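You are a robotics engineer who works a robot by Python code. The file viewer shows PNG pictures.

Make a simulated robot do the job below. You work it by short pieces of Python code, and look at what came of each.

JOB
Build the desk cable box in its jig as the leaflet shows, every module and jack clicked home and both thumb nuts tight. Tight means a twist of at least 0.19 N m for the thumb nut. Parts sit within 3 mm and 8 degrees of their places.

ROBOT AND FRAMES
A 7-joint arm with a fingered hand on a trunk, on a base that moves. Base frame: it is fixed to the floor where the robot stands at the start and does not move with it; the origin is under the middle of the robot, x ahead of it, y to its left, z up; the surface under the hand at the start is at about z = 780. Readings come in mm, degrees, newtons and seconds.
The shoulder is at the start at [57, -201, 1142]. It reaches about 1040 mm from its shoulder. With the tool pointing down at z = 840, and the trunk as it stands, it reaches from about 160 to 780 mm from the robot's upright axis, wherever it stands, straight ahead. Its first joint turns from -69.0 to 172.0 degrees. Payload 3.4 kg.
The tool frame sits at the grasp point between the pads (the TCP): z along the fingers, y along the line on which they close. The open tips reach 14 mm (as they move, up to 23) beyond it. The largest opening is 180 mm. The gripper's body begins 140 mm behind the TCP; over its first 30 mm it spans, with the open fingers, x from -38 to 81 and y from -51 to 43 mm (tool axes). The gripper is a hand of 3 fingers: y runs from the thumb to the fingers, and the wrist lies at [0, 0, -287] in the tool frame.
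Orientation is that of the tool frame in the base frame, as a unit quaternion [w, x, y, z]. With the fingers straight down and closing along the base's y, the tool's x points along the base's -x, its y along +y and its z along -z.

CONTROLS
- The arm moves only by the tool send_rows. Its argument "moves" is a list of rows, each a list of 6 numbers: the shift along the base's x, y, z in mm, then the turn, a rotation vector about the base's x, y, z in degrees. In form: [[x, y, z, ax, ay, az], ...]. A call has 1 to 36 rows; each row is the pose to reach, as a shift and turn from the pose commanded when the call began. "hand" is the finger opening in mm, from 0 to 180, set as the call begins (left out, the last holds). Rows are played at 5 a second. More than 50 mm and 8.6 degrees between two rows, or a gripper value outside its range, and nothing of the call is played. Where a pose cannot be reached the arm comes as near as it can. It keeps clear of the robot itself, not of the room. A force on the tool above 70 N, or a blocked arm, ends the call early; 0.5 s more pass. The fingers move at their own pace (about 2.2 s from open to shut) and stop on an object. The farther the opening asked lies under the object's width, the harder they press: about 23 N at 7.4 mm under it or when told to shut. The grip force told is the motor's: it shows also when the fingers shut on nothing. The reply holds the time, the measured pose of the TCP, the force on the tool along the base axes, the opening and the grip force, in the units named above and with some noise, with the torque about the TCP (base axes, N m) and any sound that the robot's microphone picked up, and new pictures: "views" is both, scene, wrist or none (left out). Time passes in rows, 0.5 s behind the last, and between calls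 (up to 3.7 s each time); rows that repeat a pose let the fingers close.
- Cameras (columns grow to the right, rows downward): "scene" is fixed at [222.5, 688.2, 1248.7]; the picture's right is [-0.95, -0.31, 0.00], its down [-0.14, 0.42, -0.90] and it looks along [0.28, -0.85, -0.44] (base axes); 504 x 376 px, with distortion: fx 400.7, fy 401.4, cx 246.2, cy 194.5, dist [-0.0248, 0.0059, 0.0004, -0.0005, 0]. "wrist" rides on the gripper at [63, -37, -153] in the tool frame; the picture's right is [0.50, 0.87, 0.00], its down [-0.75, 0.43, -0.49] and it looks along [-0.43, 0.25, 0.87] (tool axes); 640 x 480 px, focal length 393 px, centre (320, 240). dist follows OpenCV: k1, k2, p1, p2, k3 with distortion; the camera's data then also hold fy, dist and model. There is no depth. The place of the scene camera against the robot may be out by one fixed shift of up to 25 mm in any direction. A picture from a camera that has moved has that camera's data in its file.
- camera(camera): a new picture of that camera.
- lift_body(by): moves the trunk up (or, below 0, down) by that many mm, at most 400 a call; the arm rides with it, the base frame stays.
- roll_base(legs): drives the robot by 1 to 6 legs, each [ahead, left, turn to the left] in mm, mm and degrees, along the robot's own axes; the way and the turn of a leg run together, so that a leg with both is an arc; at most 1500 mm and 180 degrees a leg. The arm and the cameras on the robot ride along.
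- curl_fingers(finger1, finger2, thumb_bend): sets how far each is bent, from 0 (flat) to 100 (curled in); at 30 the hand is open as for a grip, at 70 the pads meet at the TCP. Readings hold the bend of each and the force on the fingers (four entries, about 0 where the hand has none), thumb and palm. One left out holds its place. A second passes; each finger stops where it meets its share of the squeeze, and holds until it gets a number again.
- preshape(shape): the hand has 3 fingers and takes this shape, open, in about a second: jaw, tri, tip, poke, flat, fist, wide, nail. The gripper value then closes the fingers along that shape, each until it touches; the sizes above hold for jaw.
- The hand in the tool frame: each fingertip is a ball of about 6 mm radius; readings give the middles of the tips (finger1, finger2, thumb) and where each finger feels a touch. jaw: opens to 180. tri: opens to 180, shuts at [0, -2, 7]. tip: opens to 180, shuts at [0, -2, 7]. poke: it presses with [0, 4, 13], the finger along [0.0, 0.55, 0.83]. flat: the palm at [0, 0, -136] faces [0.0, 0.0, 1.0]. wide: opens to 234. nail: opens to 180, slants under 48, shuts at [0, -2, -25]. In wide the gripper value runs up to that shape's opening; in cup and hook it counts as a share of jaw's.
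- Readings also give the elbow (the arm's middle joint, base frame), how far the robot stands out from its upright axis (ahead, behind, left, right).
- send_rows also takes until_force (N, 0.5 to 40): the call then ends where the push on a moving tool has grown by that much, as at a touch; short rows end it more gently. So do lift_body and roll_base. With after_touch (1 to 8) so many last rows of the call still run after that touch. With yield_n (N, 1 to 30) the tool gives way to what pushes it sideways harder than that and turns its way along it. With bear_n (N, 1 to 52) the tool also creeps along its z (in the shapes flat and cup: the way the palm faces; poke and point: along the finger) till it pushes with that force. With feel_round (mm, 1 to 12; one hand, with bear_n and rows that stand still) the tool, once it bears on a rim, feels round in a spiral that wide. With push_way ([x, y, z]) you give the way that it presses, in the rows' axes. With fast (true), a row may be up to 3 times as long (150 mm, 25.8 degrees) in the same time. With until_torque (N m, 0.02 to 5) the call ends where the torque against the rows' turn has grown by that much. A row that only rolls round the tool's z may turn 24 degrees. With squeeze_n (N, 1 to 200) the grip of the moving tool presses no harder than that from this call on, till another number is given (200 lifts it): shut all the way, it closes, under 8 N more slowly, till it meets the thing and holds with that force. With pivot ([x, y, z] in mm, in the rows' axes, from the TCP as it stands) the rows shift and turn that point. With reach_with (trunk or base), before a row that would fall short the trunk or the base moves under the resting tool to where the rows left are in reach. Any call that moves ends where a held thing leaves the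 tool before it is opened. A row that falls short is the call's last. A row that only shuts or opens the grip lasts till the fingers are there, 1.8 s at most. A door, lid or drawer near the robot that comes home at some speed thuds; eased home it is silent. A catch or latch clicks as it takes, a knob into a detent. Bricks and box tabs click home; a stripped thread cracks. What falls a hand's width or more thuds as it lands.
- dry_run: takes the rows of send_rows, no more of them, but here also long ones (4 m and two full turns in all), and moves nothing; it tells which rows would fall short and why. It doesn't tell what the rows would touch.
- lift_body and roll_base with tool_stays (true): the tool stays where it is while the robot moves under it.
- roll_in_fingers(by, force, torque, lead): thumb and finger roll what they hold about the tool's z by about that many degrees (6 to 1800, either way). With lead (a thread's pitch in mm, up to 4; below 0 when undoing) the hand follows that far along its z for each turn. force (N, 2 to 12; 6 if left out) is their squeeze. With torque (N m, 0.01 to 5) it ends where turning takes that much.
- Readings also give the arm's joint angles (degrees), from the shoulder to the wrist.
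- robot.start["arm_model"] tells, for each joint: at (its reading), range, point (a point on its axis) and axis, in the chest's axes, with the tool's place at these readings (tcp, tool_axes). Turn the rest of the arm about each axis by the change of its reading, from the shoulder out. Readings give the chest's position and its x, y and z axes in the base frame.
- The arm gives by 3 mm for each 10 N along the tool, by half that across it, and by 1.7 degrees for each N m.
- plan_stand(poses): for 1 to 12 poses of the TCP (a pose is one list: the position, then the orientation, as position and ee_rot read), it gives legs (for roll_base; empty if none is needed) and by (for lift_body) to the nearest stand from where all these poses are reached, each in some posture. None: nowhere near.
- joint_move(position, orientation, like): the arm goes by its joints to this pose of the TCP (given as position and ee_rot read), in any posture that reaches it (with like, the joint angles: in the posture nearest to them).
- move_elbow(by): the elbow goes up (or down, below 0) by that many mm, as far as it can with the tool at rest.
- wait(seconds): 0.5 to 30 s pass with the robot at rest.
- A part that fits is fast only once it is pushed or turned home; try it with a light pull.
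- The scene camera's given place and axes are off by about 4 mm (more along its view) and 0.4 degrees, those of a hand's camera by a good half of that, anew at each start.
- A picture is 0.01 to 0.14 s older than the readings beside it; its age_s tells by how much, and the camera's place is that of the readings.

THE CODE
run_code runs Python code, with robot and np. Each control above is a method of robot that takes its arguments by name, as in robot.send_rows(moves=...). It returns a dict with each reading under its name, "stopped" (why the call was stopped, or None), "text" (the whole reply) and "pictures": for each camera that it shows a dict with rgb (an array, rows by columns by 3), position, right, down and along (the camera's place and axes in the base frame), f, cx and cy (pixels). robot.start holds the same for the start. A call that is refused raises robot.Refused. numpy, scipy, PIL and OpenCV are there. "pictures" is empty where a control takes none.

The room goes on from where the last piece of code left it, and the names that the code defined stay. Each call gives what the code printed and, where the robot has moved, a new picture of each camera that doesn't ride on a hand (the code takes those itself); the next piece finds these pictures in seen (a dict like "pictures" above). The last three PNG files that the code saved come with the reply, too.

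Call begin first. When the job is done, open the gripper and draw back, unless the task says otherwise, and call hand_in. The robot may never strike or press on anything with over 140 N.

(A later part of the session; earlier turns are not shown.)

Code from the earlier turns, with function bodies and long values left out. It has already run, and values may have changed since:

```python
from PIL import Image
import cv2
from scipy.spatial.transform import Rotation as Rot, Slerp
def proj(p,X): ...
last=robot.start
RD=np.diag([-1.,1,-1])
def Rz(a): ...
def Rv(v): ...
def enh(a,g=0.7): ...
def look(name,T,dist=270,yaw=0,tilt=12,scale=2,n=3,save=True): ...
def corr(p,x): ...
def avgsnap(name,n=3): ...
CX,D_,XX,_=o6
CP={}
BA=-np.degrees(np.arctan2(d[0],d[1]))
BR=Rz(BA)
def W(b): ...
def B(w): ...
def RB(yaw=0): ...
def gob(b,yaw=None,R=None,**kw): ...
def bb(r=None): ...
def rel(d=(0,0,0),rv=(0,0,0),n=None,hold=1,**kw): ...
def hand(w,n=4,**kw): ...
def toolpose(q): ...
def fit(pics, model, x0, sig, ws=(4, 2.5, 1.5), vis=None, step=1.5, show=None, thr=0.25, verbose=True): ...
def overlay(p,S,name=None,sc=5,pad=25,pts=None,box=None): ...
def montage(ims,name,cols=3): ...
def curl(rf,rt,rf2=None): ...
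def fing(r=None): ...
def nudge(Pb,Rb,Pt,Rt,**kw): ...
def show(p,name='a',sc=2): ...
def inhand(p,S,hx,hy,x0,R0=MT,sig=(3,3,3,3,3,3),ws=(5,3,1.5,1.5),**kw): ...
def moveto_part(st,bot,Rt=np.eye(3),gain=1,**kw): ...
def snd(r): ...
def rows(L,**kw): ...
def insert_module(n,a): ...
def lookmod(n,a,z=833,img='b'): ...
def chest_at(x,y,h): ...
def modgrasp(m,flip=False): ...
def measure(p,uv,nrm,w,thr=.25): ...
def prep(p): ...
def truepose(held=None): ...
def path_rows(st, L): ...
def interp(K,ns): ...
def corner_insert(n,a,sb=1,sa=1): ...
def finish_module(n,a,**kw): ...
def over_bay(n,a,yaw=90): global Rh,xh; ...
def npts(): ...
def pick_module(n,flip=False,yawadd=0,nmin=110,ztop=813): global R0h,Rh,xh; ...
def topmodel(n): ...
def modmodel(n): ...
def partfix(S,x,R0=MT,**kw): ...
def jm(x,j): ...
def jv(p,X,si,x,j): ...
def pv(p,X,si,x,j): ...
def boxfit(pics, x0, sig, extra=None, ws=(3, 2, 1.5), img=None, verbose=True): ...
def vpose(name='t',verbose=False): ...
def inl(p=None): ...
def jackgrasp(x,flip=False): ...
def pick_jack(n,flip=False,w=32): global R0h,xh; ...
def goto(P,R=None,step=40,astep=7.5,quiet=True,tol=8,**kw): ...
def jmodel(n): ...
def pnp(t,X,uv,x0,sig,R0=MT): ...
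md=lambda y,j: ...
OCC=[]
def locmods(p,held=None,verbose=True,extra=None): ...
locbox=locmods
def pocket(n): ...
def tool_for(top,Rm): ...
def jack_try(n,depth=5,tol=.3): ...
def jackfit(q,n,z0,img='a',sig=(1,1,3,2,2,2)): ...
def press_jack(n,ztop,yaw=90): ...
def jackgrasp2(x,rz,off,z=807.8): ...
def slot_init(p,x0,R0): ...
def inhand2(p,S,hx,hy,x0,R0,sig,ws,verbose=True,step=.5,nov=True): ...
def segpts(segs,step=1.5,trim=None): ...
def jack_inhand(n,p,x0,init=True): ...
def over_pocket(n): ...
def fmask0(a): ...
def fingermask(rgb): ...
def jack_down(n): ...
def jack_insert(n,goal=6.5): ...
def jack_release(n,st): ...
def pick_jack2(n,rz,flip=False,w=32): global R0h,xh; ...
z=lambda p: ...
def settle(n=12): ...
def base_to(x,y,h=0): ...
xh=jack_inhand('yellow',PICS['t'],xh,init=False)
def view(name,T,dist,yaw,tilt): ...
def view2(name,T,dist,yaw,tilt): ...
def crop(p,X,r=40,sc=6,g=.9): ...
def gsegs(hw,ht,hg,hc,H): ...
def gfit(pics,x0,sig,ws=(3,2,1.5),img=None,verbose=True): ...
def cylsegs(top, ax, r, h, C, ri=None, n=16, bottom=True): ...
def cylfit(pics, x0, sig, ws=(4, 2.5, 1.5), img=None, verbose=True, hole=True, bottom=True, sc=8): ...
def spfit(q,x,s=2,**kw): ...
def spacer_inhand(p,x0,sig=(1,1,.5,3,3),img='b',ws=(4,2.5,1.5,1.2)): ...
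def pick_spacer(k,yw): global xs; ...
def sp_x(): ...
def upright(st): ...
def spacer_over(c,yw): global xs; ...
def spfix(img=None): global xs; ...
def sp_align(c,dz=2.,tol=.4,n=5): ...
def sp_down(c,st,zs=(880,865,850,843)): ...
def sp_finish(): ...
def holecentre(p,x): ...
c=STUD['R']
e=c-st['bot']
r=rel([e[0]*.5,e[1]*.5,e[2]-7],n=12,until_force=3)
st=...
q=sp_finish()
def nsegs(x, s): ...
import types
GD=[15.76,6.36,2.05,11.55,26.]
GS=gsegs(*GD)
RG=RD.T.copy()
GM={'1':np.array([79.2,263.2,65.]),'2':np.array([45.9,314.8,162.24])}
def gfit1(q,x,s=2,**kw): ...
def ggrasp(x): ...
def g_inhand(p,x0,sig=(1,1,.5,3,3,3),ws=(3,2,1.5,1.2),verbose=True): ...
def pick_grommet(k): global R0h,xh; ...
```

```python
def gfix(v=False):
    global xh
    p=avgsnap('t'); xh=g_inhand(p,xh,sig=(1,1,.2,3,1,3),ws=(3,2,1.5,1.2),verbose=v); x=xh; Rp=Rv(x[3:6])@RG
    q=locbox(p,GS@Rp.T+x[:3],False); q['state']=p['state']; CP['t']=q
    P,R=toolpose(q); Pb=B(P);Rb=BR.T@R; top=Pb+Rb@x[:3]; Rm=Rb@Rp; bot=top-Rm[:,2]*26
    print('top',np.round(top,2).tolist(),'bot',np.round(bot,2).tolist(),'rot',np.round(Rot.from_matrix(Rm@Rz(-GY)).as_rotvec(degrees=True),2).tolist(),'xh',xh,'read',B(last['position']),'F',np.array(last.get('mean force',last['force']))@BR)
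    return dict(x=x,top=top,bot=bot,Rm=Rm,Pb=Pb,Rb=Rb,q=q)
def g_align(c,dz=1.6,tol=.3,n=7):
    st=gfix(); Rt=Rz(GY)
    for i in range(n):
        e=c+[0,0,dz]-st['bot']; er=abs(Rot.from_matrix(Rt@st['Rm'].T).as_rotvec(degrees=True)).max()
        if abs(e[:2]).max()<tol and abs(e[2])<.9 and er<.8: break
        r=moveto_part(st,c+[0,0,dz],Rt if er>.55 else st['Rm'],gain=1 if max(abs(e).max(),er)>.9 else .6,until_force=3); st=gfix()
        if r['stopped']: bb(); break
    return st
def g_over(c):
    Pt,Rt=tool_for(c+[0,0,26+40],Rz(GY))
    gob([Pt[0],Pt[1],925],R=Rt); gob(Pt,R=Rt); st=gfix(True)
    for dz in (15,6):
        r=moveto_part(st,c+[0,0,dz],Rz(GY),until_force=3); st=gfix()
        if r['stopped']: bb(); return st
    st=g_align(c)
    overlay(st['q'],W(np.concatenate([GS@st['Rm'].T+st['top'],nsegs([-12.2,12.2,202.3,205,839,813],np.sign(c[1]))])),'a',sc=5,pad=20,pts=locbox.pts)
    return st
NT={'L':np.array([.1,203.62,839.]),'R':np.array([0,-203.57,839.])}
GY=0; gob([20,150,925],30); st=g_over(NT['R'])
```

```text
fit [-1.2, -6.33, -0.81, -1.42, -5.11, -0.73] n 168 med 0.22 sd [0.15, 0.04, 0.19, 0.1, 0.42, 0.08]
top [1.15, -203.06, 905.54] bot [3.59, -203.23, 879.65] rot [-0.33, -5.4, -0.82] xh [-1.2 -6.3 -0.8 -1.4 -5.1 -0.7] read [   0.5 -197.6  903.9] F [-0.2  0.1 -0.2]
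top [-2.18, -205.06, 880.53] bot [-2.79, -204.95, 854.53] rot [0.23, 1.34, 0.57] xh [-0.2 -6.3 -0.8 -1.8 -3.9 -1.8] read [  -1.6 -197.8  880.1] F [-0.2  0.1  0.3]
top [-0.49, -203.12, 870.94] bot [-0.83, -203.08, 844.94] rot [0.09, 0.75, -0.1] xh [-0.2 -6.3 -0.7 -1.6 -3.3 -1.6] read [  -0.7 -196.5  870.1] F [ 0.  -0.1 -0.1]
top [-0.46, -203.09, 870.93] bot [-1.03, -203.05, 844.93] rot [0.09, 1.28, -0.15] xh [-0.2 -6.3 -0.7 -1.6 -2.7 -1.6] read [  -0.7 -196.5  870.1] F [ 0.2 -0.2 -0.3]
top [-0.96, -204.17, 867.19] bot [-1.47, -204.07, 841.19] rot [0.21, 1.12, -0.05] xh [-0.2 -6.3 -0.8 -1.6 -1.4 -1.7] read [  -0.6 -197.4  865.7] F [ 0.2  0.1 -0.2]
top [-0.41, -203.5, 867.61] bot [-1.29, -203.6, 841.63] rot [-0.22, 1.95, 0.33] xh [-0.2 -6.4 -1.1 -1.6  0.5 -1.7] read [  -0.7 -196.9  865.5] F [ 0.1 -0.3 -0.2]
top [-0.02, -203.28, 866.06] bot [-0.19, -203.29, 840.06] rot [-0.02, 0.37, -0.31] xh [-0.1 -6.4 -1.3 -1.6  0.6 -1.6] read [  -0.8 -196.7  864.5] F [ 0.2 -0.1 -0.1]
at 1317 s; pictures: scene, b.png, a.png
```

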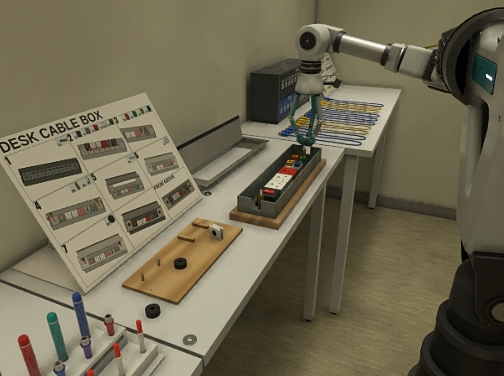

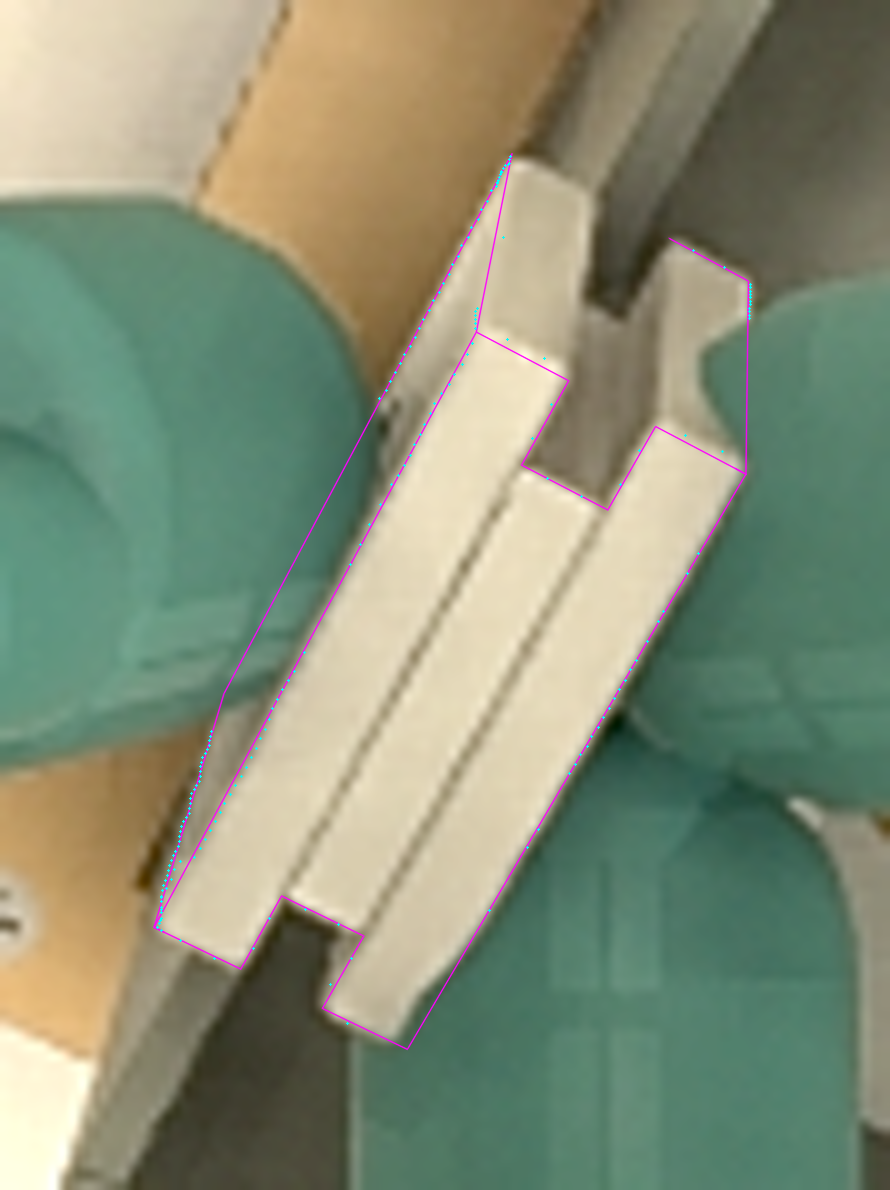

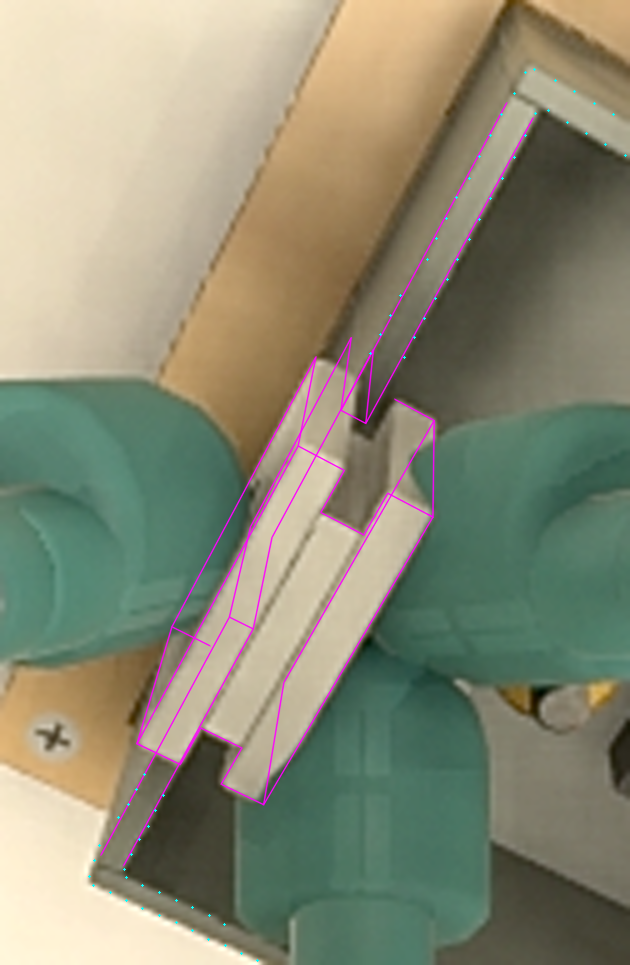

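```python
def g_enter(c,st):
    for k in range(4):
        e=c-st['bot']; depth=e[2]
        if depth>2.8: break
        g=.5 if k==0 else 1.2
        dz=depth-5; nn=int(abs(dz)*2)
        L=[[e[0]*g,e[1]*g,dz*i/nn] for i in range(nn+1)]
        r=rows(L+[L[-1]],until_force=3); bb(); st=gfix()
        if r['stopped']: break
    return st
st=g_enter(NT['R'],st); fing()
```

```text
B [   0.2 -198.   858.4] yaw -1.7 lean [ 0.3 -1.7] F [-0.5  0.5  0.5] T [-0.01, 0.01, -0.02] w 7.2 g 8.0 ff [3.2, 4.8, 0.1, 0.1, 7.6, 0.1] | stop: None []
top [-0.3, -203.75, 860.78] bot [-0.17, -203.77, 834.78] rot [-0.04, -0.29, -0.21] xh [ 0.2 -6.4 -1.5 -1.6 -0.  -1.7] read [   0.2 -198.   858.3] F [ 0.1 -0.   0.2]
  tips [[6.7, 5.7, 6.6], [-4.9, 5.0, 6.6], [-0.3, -16.5, 7.0]] touch [[5.6, -1.0, 7.2], [-5.0, -0.5, 8.0], [-0.5, -12.9, 7.6]] ff [3.1, 4.8, 0.1, 0.0, 7.7, 0.0] g 7.7
at 1321 s; pictures: scene, b.png
```

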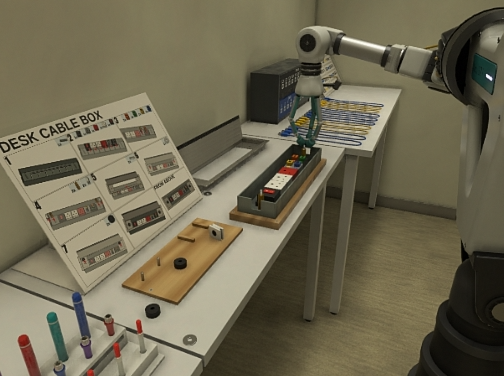

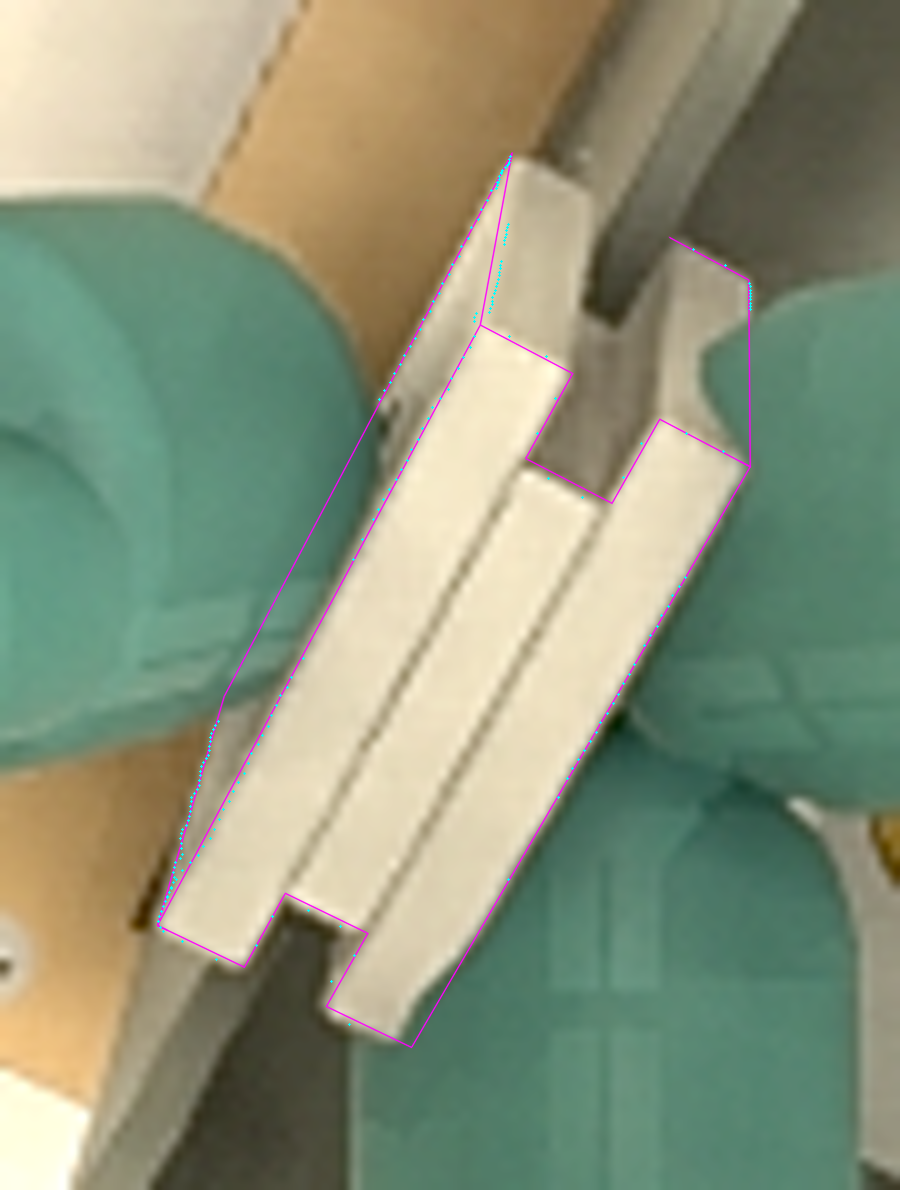

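```python
def g_down(c,st,zs=(853,845,841,836)):
    for z in zs:
        e=np.r_[c[:2],z]-st['top']
        if e[2]>-1: continue
        r=rel([e[0]*.7,e[1]*.7,e[2]],n=int(max(3,abs(e[2]))),until_force=4); bb(); st=gfix()
        if r['stopped']: break
    return st
st=g_down(NT['R'],st); fing()
```

```text
B [   0.  -196.5  849.8] yaw -1.7 lean [ 0.3 -1.7] F [-0.5  0.1 -0.3] T [0.02, 0.01, 0.0] w 7.2 g 7.6 ff [3.2, 4.8, 0.0, 0.1, 7.6, 0.1] | stop: None []
top [-0.59, -203.8, 852.29] bot [-0.37, -203.82, 826.29] rot [-0.04, -0.48, -0.32] xh [ 0.2 -6.4 -1.7 -1.6 -0.3 -1.6] read [  -0.1 -196.6  849.7] F [ 0.5 -0.  -0.3]
B [   1.  -197.1  842.6] yaw -1.9 lean [ 0.3 -1.7] F [-0.4 -0.   1.6] T [-0.02, -0.0, 0.01] w 7.2 g 8.3 ff [3.2, 4.7, 0.1, 0.0, 7.6, 0.0] | stop: None []
top [0.56, -203.91, 845.64] bot [1.18, -203.92, 819.65] rot [-0.04, -1.36, 0.11] xh [ 0.4 -6.4 -1.6 -1.6 -1.1 -2. ] read [   1.1 -197.1  842.7] F [-0.8  0.1  0.3]
B [   0.2 -196.1  840.4] yaw -1.9 lean [ 0.3 -1.7] F [-0.1 -0.8 -0.6] T [-0.01, -0.02, 0.0] w 7.1 g 7.9 ff [3.2, 4.7, 0.0, 0.1, 7.7, 0.0] | stop: None []
top [-0.07, -203.8, 841.3] bot [0.48, -203.82, 815.3] rot [-0.04, -1.22, -0.21] xh [ 0.3 -6.4 -1.7 -1.6 -0.9 -1.7] read [   0.1 -196.3  840.4] F [0.4 0.2 0.2]
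B [  -0.2 -196.6  836.1] yaw -1.9 lean [ 0.4 -1.8] F [0.1 0.5 2.9] T [-0.04, 0.03, -0.03] w 7.0 g 8.5 ff [3.5, 5.0, 0.1, 0.0, 8.0, 0.0] | stop: None []
top [0.58, -203.3, 837.41] bot [0.91, -203.45, 811.41] rot [-0.35, -0.73, -0.25] xh [ 0.2 -6.3 -1.9 -1.3 -0.4 -1.6] read [  -0.  -196.8  836.1] F [-0.  -0.3  3.6]
  tips [[7.0, 3.8, 7.1], [-5.5, 5.1, 6.2], [-0.3, -16.5, 7.0]] touch [[6.8, 0.0, 6.4], [-5.3, 0.6, 7.1], [-0.3, -13.1, 7.1]] ff [3.4, 5.1, 0.1, 0.1, 8.1, 0.0] g 8.3
at 1330 s; pictures: scene, b.png
```

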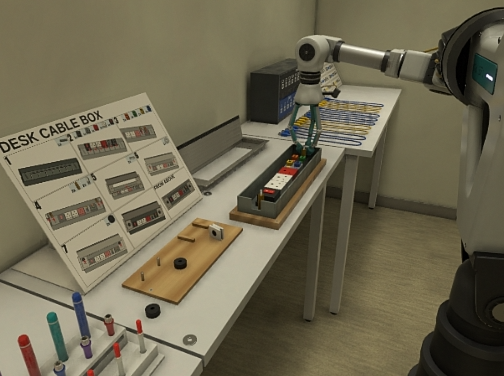

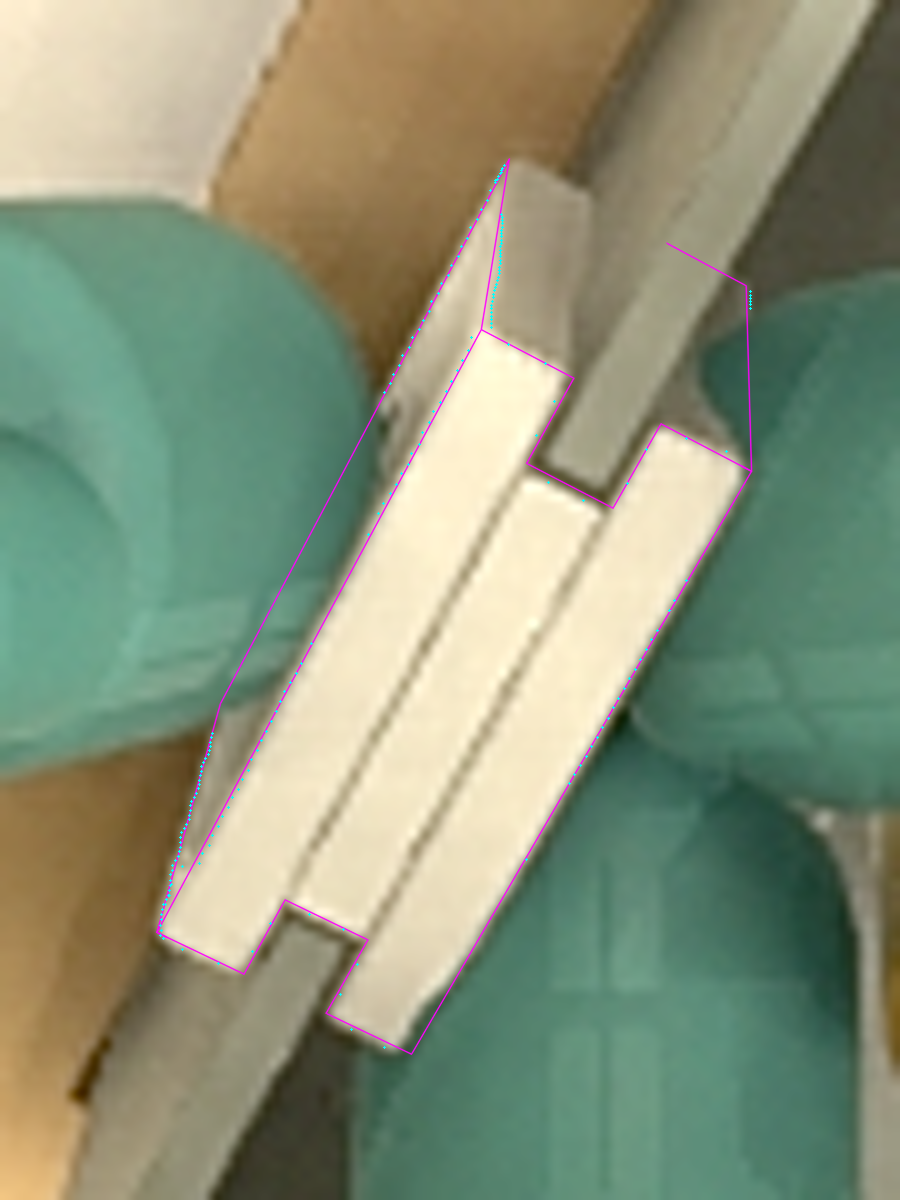

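```python
def g_release(c):
    r=curl(15,23); bb(); fing()
    rel([0,0,30],n=5); rel([0,0,25],n=2); hand(60,5)
    p=avgsnap('t'); q=locbox(p); CP['t']=q
    x=gfit([q],np.r_[c[:2],0,837.5,GD],[1,1,2,1,.02,.02,.02,.02,.02],img='a')
    OCC.append((c+[-16,-6.5,-28],c+[16,6.5,-1])); return x
g_release(NT['R'])
gob([0,-150,930],60); gob([20,150,930],120)
base_to(15,235)
print(pick_grommet('2'))
```

```text
B [  -0.4 -197.8  833.1] yaw -1.9 lean [ 0.3 -1.7] F [0.2 0.3 0.3] T [-0.0, 0.02, -0.03] w 20.4 g 0.1 ff [0.0, 0.0, 0.1, 0.1, 0.0, 0.0] | stop: None []
  tips [[14.2, 7.4, 6.5], [-13.8, 8.1, 8.0], [-0.3, -25.7, 7.4]] touch None ff [0.0, 0.0, 0.1, 0.1, 0.0, 0.0] g 0.1
loc inliers 585 615 shift [-0.6 -0.1  0.8]
fit [-0.04, -204.1, -0.18, 839.22, 15.76, 6.38, 2.05, 11.55, 26.0] n 208 med 0.18 sd [0.15, 0.05, 0.09, 0.46, 0.02, 0.02, 0.02, 0.02, 0.02]
base [12.7, 229.1, -0.2] None [  4.3 221.6 929.4] 7
loc ['s4'] [ 0.   0.2 -0.1] res 0.00
fit [45.4, 314.96, 162.09, 815.3, 15.77, 6.35, 2.05, 11.55, 26.0] n 205 med 0.15 sd [0.04, 0.02, 0.08, 0.02, 0.02, 0.01, 0.02, 0.02, 0.02]
B [ 42.1 308.7 814.5] yaw 162.0 lean [ 0.2 -0. ] F [ 0.3  0.4 -0.3] T [0.01, 0.01, -0.03] w 25.4 g 0.1 ff [0.0, 0.0, 0.1, 0.0, 0.0, 0.0] | stop: None []
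[-0.3  0.2 -1.4] 220
[0.6 0.3 0.2] 203
B [ 43.  308.9 816. ] yaw 162.5 lean [0.2 0.2] F [-0.6 -0.1  0.3] T [-0.02, -0.01, 0.01] w 7.2 g 8.3 ff [4.3, 4.0, 0.1, 0.0, 8.0, 0.1] | stop: None []
  tips [[5.2, 5.6, 6.7], [-6.6, 5.4, 7.2], [0.3, -17.5, 7.3]] touch [[6.2, 0.1, 7.0], [-6.4, 0.1, 7.5], [0.2, -12.5, 7.3]] ff [4.3, 4.0, 0.1, 0.0, 8.0, 0.1] g 8.3
expected [-0.47, -6.1, 0.69, -0.06, -0.18, 0.15]
B [ 41.6 308.4 910.7] yaw 162.5 lean [0.2 0.2] F [-0.2  0.6  0.4] T [-0.02, -0.0, 0.05] w 7.2 g 8.4 ff [4.3, 4.1, 0.1, 0.1, 8.0, 0.0] | stop: None []
  tips [[5.2, 5.6, 6.7], [-6.6, 5.4, 7.2], [0.3, -17.5, 7.3]] touch [[6.2, 0.0, 7.2], [-6.2, -0.5, 6.8], [0.4, -13.1, 7.7]] ff [4.3, 4.1, 0.1, 0.1, 8.0, 0.0] g 8.4
fit [-0.77, -6.59, 0.03, -3.68, 0.15, 0.39] n 178 med 0.11 sd [0.13, 0.05, 0.29, 0.1, 0.3, 0.07]
True
at 1364 s; pictures: scene, a.png, c.png, b.png
```

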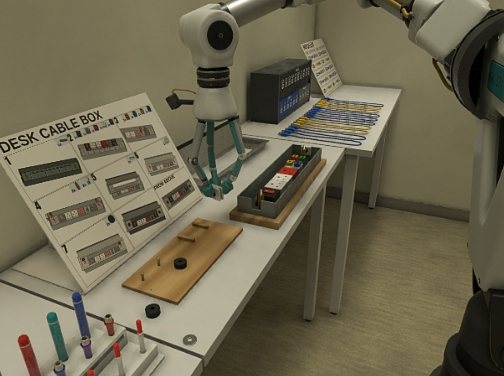

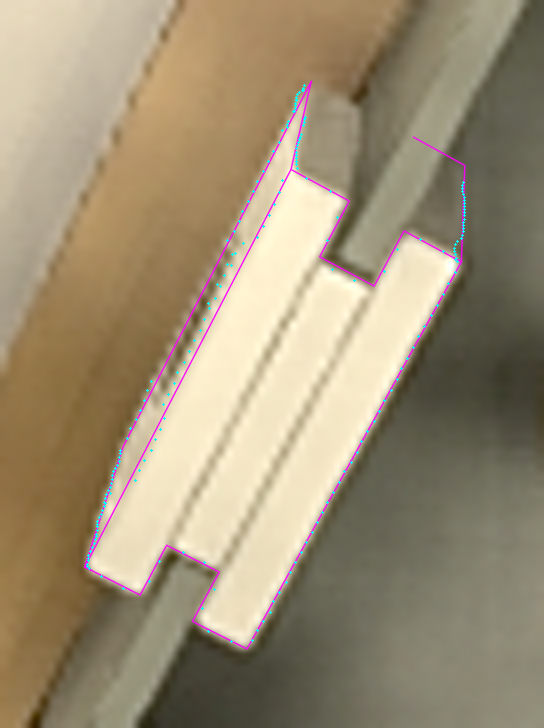

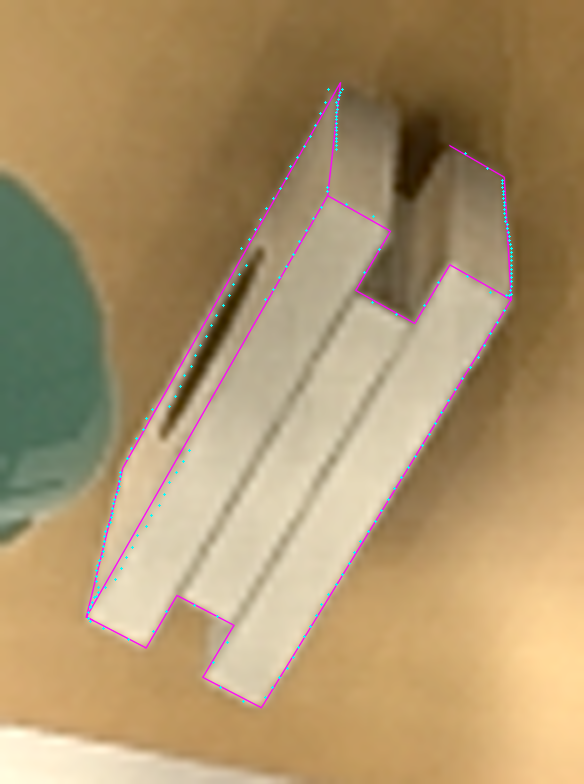

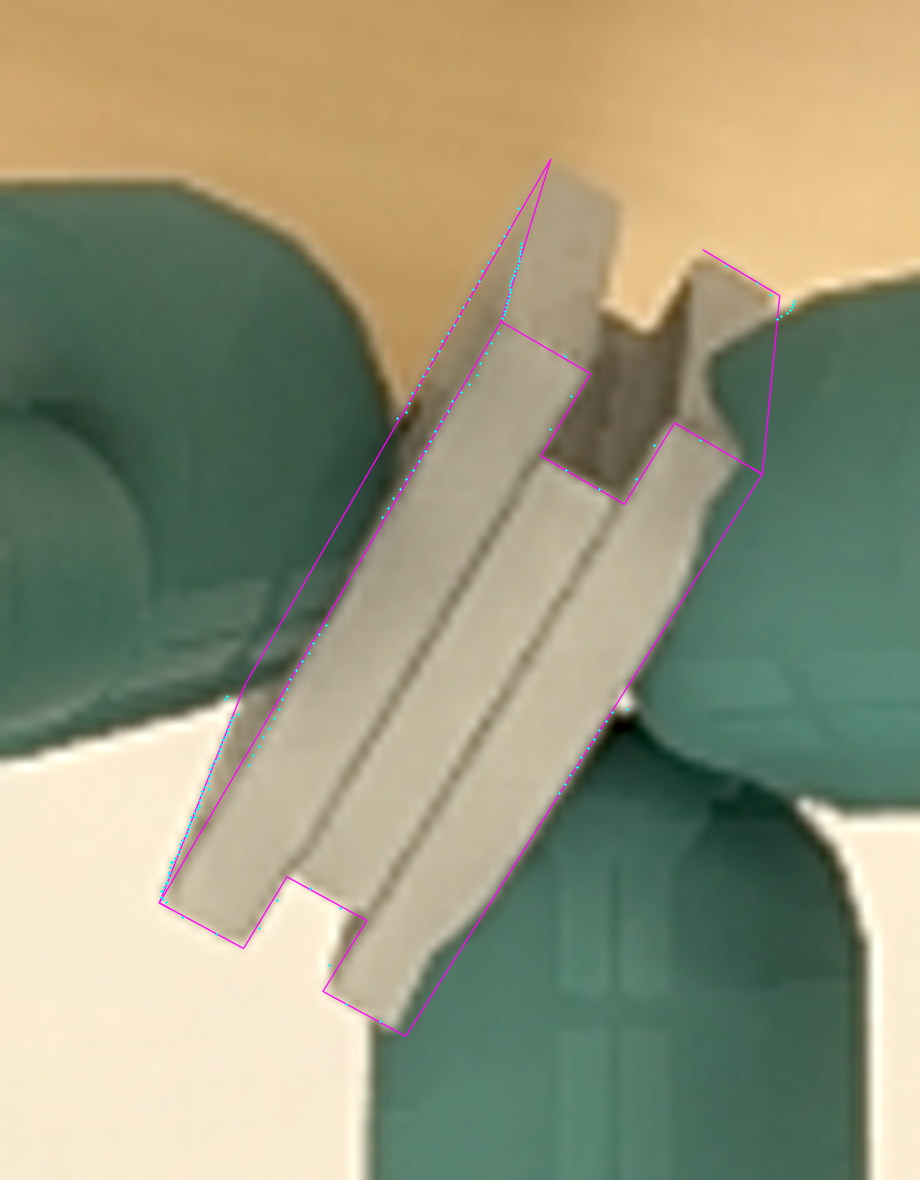

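```python
_gi=g_inhand
def g_inhand(p,x0,sig=(1,1,.5,3,3,3),ws=(3,2,1.5,1.2),verbose=True):
    x0=np.array(x0,float); x0[4]*=.5; sig=list(sig); sig[4]=.4; x0[2]=.5*x0[2]+.5*ZH
    return _gi(p,x0,sig,ws,verbose)
ZH=-.3
GY=180; st=g_over(NT['L'])
```

```text
fit [-0.73, -6.54, -0.15, -3.29, 0.13, 0.11] n 178 med 0.19 sd [0.08, 0.03, 0.18, 0.08, 0.22, 0.08]
top [2.39, 203.82, 905.59] bot [2.37, 204.13, 879.59] rot [0.68, 0.03, 0.07] xh [-0.7 -6.5 -0.1 -3.3  0.1  0.1] read [  2.5 197.3 904.3] F [-0.1  0.3  0.1]
top [0.94, 203.63, 880.15] bot [1.0, 203.65, 854.15] rot [0.04, -0.14, 0.36] xh [-0.7 -6.5 -0.1 -3.1 -0.  -0.1] read [  0.9 196.5 879.1] F [-0.2  0.3  0.3]
top [-0.07, 203.38, 870.21] bot [-0.0, 203.4, 844.21] rot [0.03, -0.15, 0.31] xh [-0.7 -6.5 -0.1 -3.1 -0.1 -0.1] read [ -0.6 196.4 868.7] F [ 0.1 -0.3 -0.4]
top [-0.02, 203.38, 870.27] bot [0.05, 203.38, 844.27] rot [-0.0, -0.16, 0.3] xh [-0.7 -6.5 -0.1 -3.2 -0.1 -0.1] read [ -0.6 196.4 868.7] F [-0.2  0.3 -0.4]
top [0.44, 203.8, 866.65] bot [0.42, 203.85, 840.65] rot [0.11, 0.03, 0.09] xh [-0.7 -6.5 -0.1 -3.1 -0.1  0. ] read [ -0.1 197.  866.8] F [ 0.1  0.  -0.2]
top [0.4, 203.68, 866.58] bot [0.37, 203.74, 840.58] rot [0.13, 0.05, 0.04] xh [-0.7 -6.5 -0.1 -3.  -0.1  0. ] read [  0.  197.  866.8] F [-0.3 -0.1 -0.4]
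at 1374 s; pictures: scene, b.png, a.png
```

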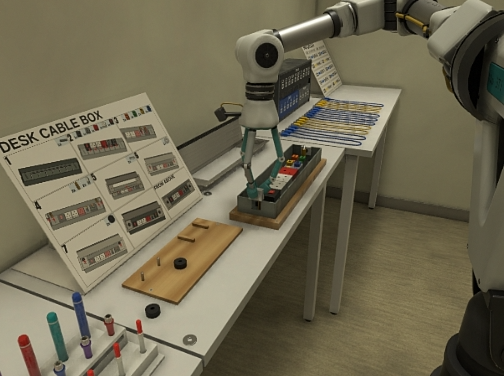

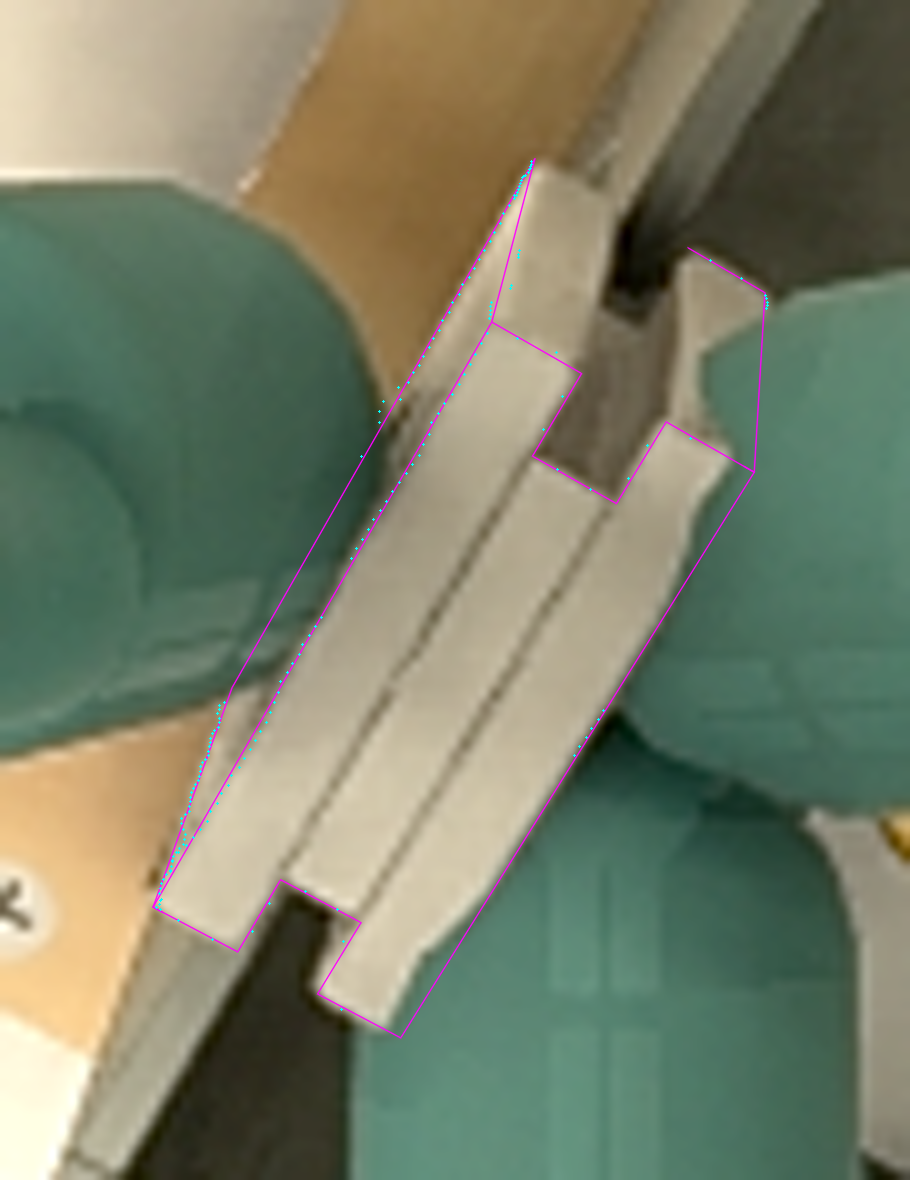

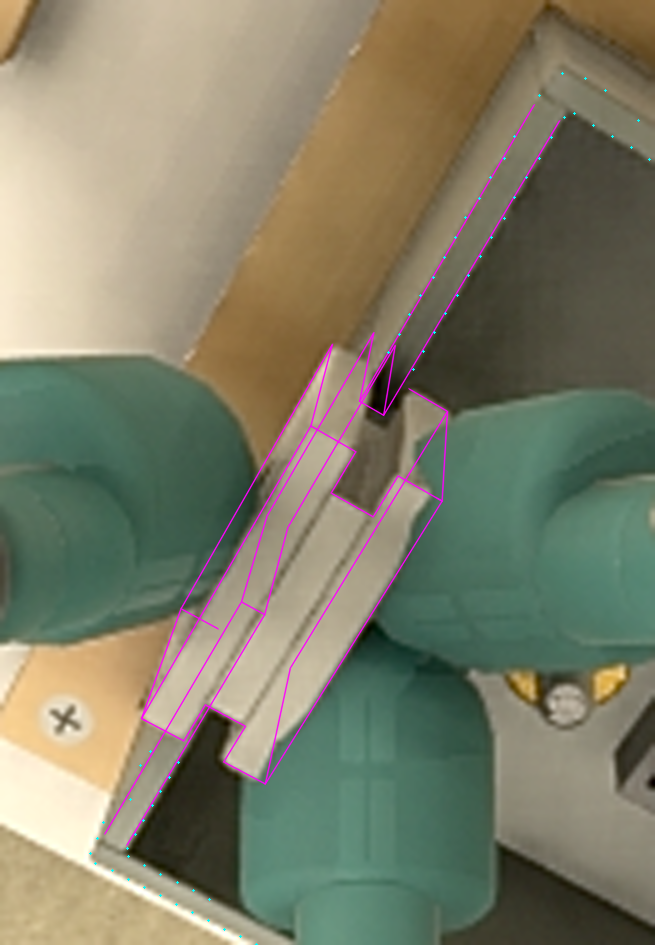

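```python
c=NT['L']; st=g_enter(c,st); fing()
if st['bot'][2]<836.3 and not last['stopped']:
    st=g_down(c,st); fing()
```

```text
B [ -0.9 196.4 859.2] yaw -179.8 lean [-0.3  3.2] F [0.2 0.3 0.2] T [0.03, -0.02, 0.02] w 7.2 g 7.9 ff [4.1, 4.0, 0.0, 0.0, 8.1, 0.1] | stop: None []
top [-0.43, 203.13, 859.78] bot [-0.39, 203.42, 833.78] rot [0.64, -0.09, -0.11] xh [-0.6 -6.5 -0.2 -2.5  0.1  0.2] read [ -1.  196.4 859. ] F [0.4 0.6 0.4]
  tips [[6.1, 3.4, 6.9], [-5.9, 4.5, 6.9], [0.3, -17.5, 7.3]] touch [[6.3, 0.2, 6.7], [-6.2, 0.1, 6.8], [-0.3, -12.8, 7.3]] ff [4.1, 3.9, 0.0, 0.1, 8.1, 0.0] g 8.6
B [  0.4 196.9 853.5] yaw -179.8 lean [-0.2  3.1] F [0.2 0.6 0.7] T [0.02, -0.01, 0.01] w 7.2 g 8.1 ff [4.2, 4.0, 0.0, 0.1, 8.0, 0.1] | stop: None []
top [0.49, 203.26, 853.69] bot [0.41, 203.43, 827.69] rot [0.37, 0.17, -0.02] xh [-0.7 -6.6 -0.2 -2.7 -0.2  0.1] read [  0.5 196.9 853.4] F [ 0.1  0.2 -0.1]
B [  0.1 196.5 844.9] yaw -179.8 lean [-0.2  3.1] F [-0.   1.   0.4] T [-0.02, -0.0, -0.01] w 7.2 g 8.2 ff [4.3, 4.0, 0.0, 0.1, 7.9, 0.1] | stop: None []
top [-0.02, 203.58, 844.47] bot [-0.11, 203.54, 818.47] rot [-0.11, 0.2, -0.35] xh [-0.6 -6.6 -0.3 -3.2 -0.2  0.5] read [  0.2 196.4 844.7] F [-0.  -0.1  0. ]
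B [  0.3 197.8 841.8] yaw -179.8 lean [-0.2  3.1] F [-1.  -0.1  0.5] T [0.02, 0.02, 0.05] w 7.2 g 8.6 ff [4.4, 4.1, 0.1, 0.0, 7.9, 0.1] | stop: None []
top [-0.16, 203.73, 841.87] bot [-0.36, 203.74, 815.87] rot [0.02, 0.44, -0.22] xh [-0.6 -6.5 -0.2 -3.  -0.4  0.4] read [  0.4 197.7 841.7] F [0.2 0.1 0.1]
B [  2.5 197.3 836.9] yaw -179.8 lean [-0.2  3.2] F [-1.   0.3  2.7] T [-0.01, 0.02, 0.06] w 6.9 g 8.6 ff [4.7, 4.3, 0.0, 0.0, 8.4, 0.0] | stop: stopped in row 6: the force on the tool changed by as much as was asked; the commanded pose now lies on the row's line, as far along as the tool got []
top [0.47, 203.88, 837.65] bot [0.42, 204.08, 811.65] rot [0.44, 0.13, -0.22] xh [-1.1 -6.4 -0.3 -2.7 -0.1  0.4] read [  2.5 197.3 836.9] F [-1.8 -0.7  1.8]
  tips [[6.1, 3.4, 6.9], [-5.9, 5.1, 7.1], [-0.3, -16.5, 7.2]] touch [[5.7, 0.7, 6.9], [-6.5, 0.1, 7.3], [-0.6, -12.4, 6.9]] ff [4.8, 4.4, 0.0, 0.0, 8.2, 0.0] g 8.4
at 1387 s; pictures: scene, b.png
```

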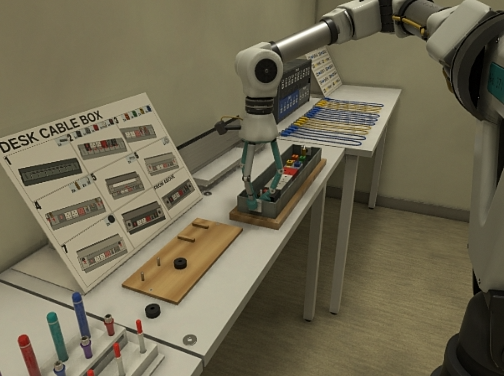

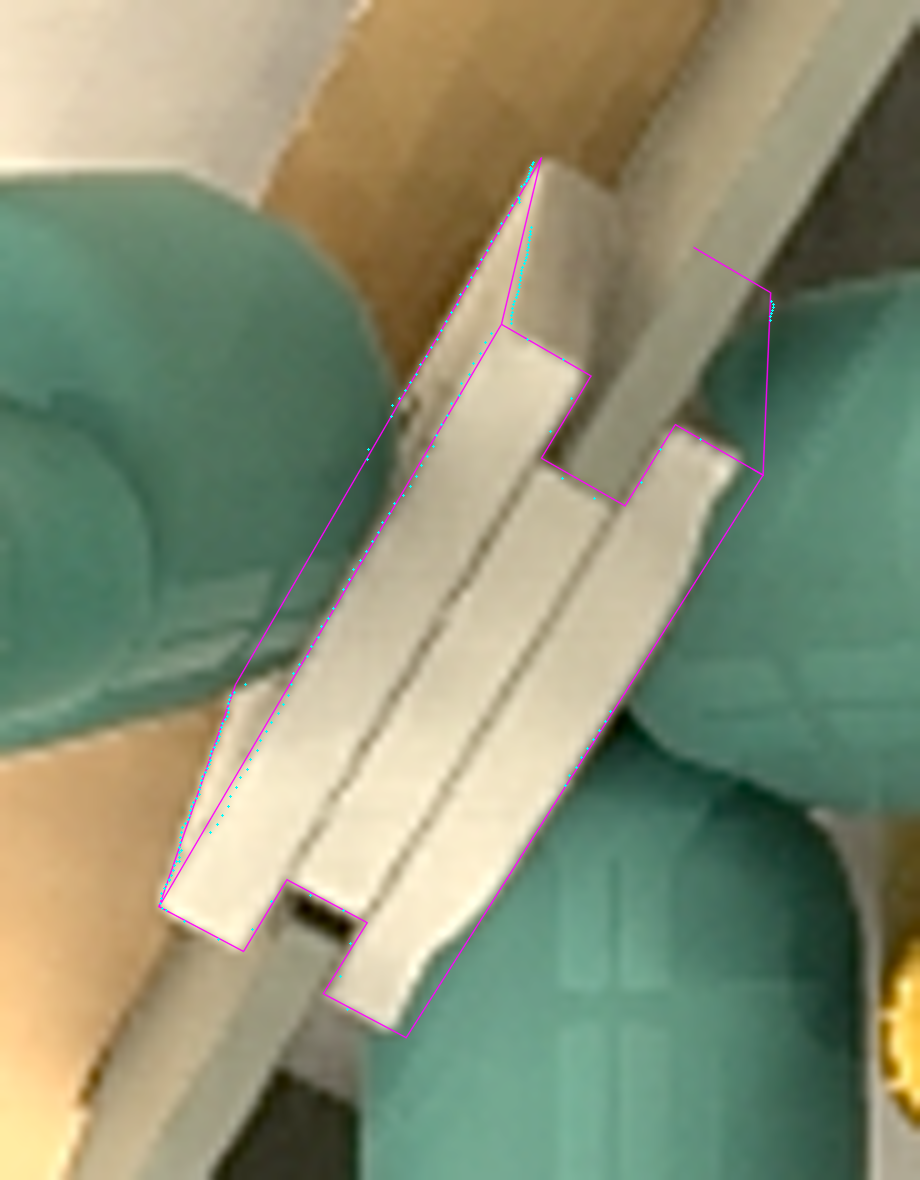

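```python
g_release(NT['L'])
gob([20,100,960],120)
for n in CP:
    p=CP[n]
    uv=proj(p,W(np.array([[229,-278.4,784],[240.9,69.1,784],[235,-105,790]])))
    print(n,[(bool(0<u<640 and 0<v<480)) for u,v in uv],B(p['position']).round(),end='; ')
```

```text
B [  2.6 197.8 836.5] yaw -179.8 lean [-0.2  3. ] F [ 0.1 -0.4 -0.8] T [0.01, 0.01, 0.0] w 19.6 g 0.0 ff [0.1, 0.0, 0.0, 0.0, 0.1, 0.0] | stop: None []
  tips [[13.4, 8.7, 6.6], [-13.9, 7.8, 6.6], [-0.1, -24.2, 7.2]] touch None ff [0.1, 0.0, 0.0, 0.0, 0.1, 0.0] g 0.0
loc inliers 413 477 shift [-0.3 -0.7 -0.3]
fit [1.06, 204.12, 0.22, 839.47, 15.76, 6.4, 2.05, 11.55, 26.0] n 206 med 0.18 sd [0.14, 0.04, 0.1, 0.45, 0.02, 0.02, 0.02, 0.02, 0.02]
A2 [False, False, False] [  -0.  291. 1097.]; A3 [False, True, False] [  28.  135. 1095.]; B1 [False, True, True] [  12.  -38. 1125.]; B2 [True, False, True] [   5. -205. 1121.]; B3 [True, False, True] [  -4. -324. 1121.]; C1 [True, True, True] [  78. -294. 1113.]; C2 [True, False, True] [ 181. -174. 1111.]; C3 [True, False, True] [  75.  -17. 1103.]; C4 [True, True, True] [  55.  152. 1103.]; C5 [False, False, True] [ 161.   56. 1114.]; C6 [False, True, False] [  59.  -41. 1103.]; L2 [False, True, False] [  10.  262. 1031.]; D0 [False, True, False] [  14.   66. 1113.]; D1 [False, True, True] [  40. -207. 1057.]; D2 [False, False, True] [  59. -194. 1099.]; D3 [True, False, False] [  40. -128. 1103.]; D4 [False, False, False] [ 221.  -15. 1061.]; D5 [False, False, False] [  57.  125. 1103.]; D6 [False, True, False] [ 113.  245. 1063.]; D7 [False, True, True] [  28.  -10. 1098.]; D8 [True, False, True] [  24.  -41. 1051.]; D9 [True, False, False] [ 149. -114. 1077.]; D10 [True, True, True] [ -36. -275. 1066.]; D11 [True, True, True] [-148. -127. 1036.]; D12 [False, True, True] [-104.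   59. 1065.]; D13 [False, True, False] [  -2.   64. 1098.]; t [False, False, False] [  67.  222. 1050.]; E0 [False, False, False] [  29.  451. 1074.]; E1 [False, False, False] [  68.  500. 1078.]; E2 [False, False, False] [ -92.  392. 1056.]; E3 [False, False, False] [ -58.  288. 1056.]; E4 [False, False, False] [  80.  200. 1068.]; E5 [False, True, False] [  89.  280. 1082.]; E6 [False, True, False] [  70.  368. 1067.]; E7 [False, False, False] [  52.  546. 1067.]; A1 [False, False, False] [ -24.  476. 1095.]; s1_ [True, True, True] [ -53. -369. 1074.]; s2_ [True, False, False] [ -16. -294. 1027.]; V0 [False, True, True] [ -48.   87. 1081.]; V1 [False, False, False] [  22.   19. 1083.]; V2 [False, False, False] [  49.   63. 1083.]; V3 [False, False, False] [  49.  -67. 1080.]; V4 [False, False, False] [  24. -161. 1081.]; V5 [True, True, True] [ -46. -101. 1084.]; V6 [True, False, True] [ -26.   -1. 1083.]; F1 [False, False, False] [ -48.  440. 1075.]; G1 [False, False, False] [ 145. -143. 1082.]; G2 [False, False, True] [  70. -267. 1078.]; G3 [True, True, True] [ -74. -273. 1083.]; G4 [False, True, False] [ -74.   52. 1082.]; G5 [False, False, False] [  71.   48. 1079.]; G6 [False, False, False] [ 125.  177. 1064.]; G7 [False, False, False] [  -3.  171. 1061.]; G8 [False, True, False] [ -69.  276. 1059.]; G9 [False, False, False] [  65. -134. 1059.];
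at 1395 s; pictures: scene, a.png
```

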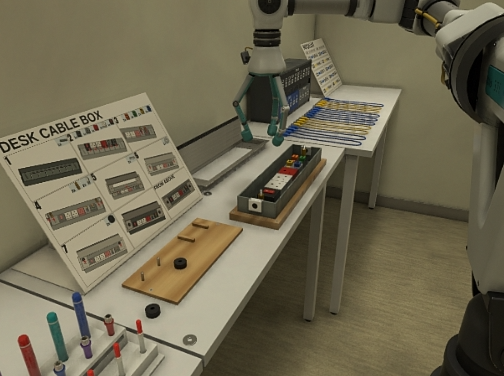

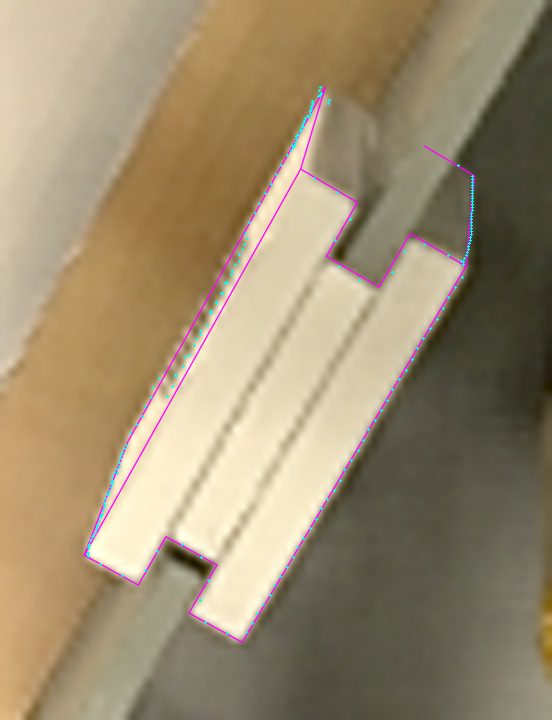

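```python
gob([40,60,965],30)
base_to(15,60)
hand(150,6)
def view3(name,T,dist,yaw,tilt):
    p=look(name,W(T),dist,BA+yaw,tilt,save=False)
    if p is None: return None
    q=corr(p,CX); q['state']=p['state']; CP[name]=q; return q
view3('H1',[235,-105,810],400,-30,35)
view3('H2',[245,50,810],320,-10,35)
view3('H3',[245,20,810],330,60,30)
view3('H4',[235,-260,810],320,-30,35)
view3('H5',[235,-240,810],330,60,30)
ns=[n for n in ('H1','H2','H3','H4','H5') if n in CP]
montage([cv2.resize(enh(CP[n]['rgb'],.8),None,fx=1.5,fy=1.5) for n in ns[:4]],'a',2)
show(CP[ns[-1]],'b')
```

```text
base [15.2, 59.3, 0.3] None [  66.1 -106.2  965.6] 2
H1 tcp [ 503.9 -404.   993.3] tipmin 980.0
H2 tcp [ 582.7 -292.   924.2] tipmin 915.0
H3 tcp [ 658.4 -387.   944.7] tipmin 935.0
H4 tcp [ 530.3 -566.2  924.1] tipmin 915.0
H5 tcp [ 619.7 -646.4  944. ] tipmin 935.0
at 1424 s; pictures: scene, a.png, b.png
```

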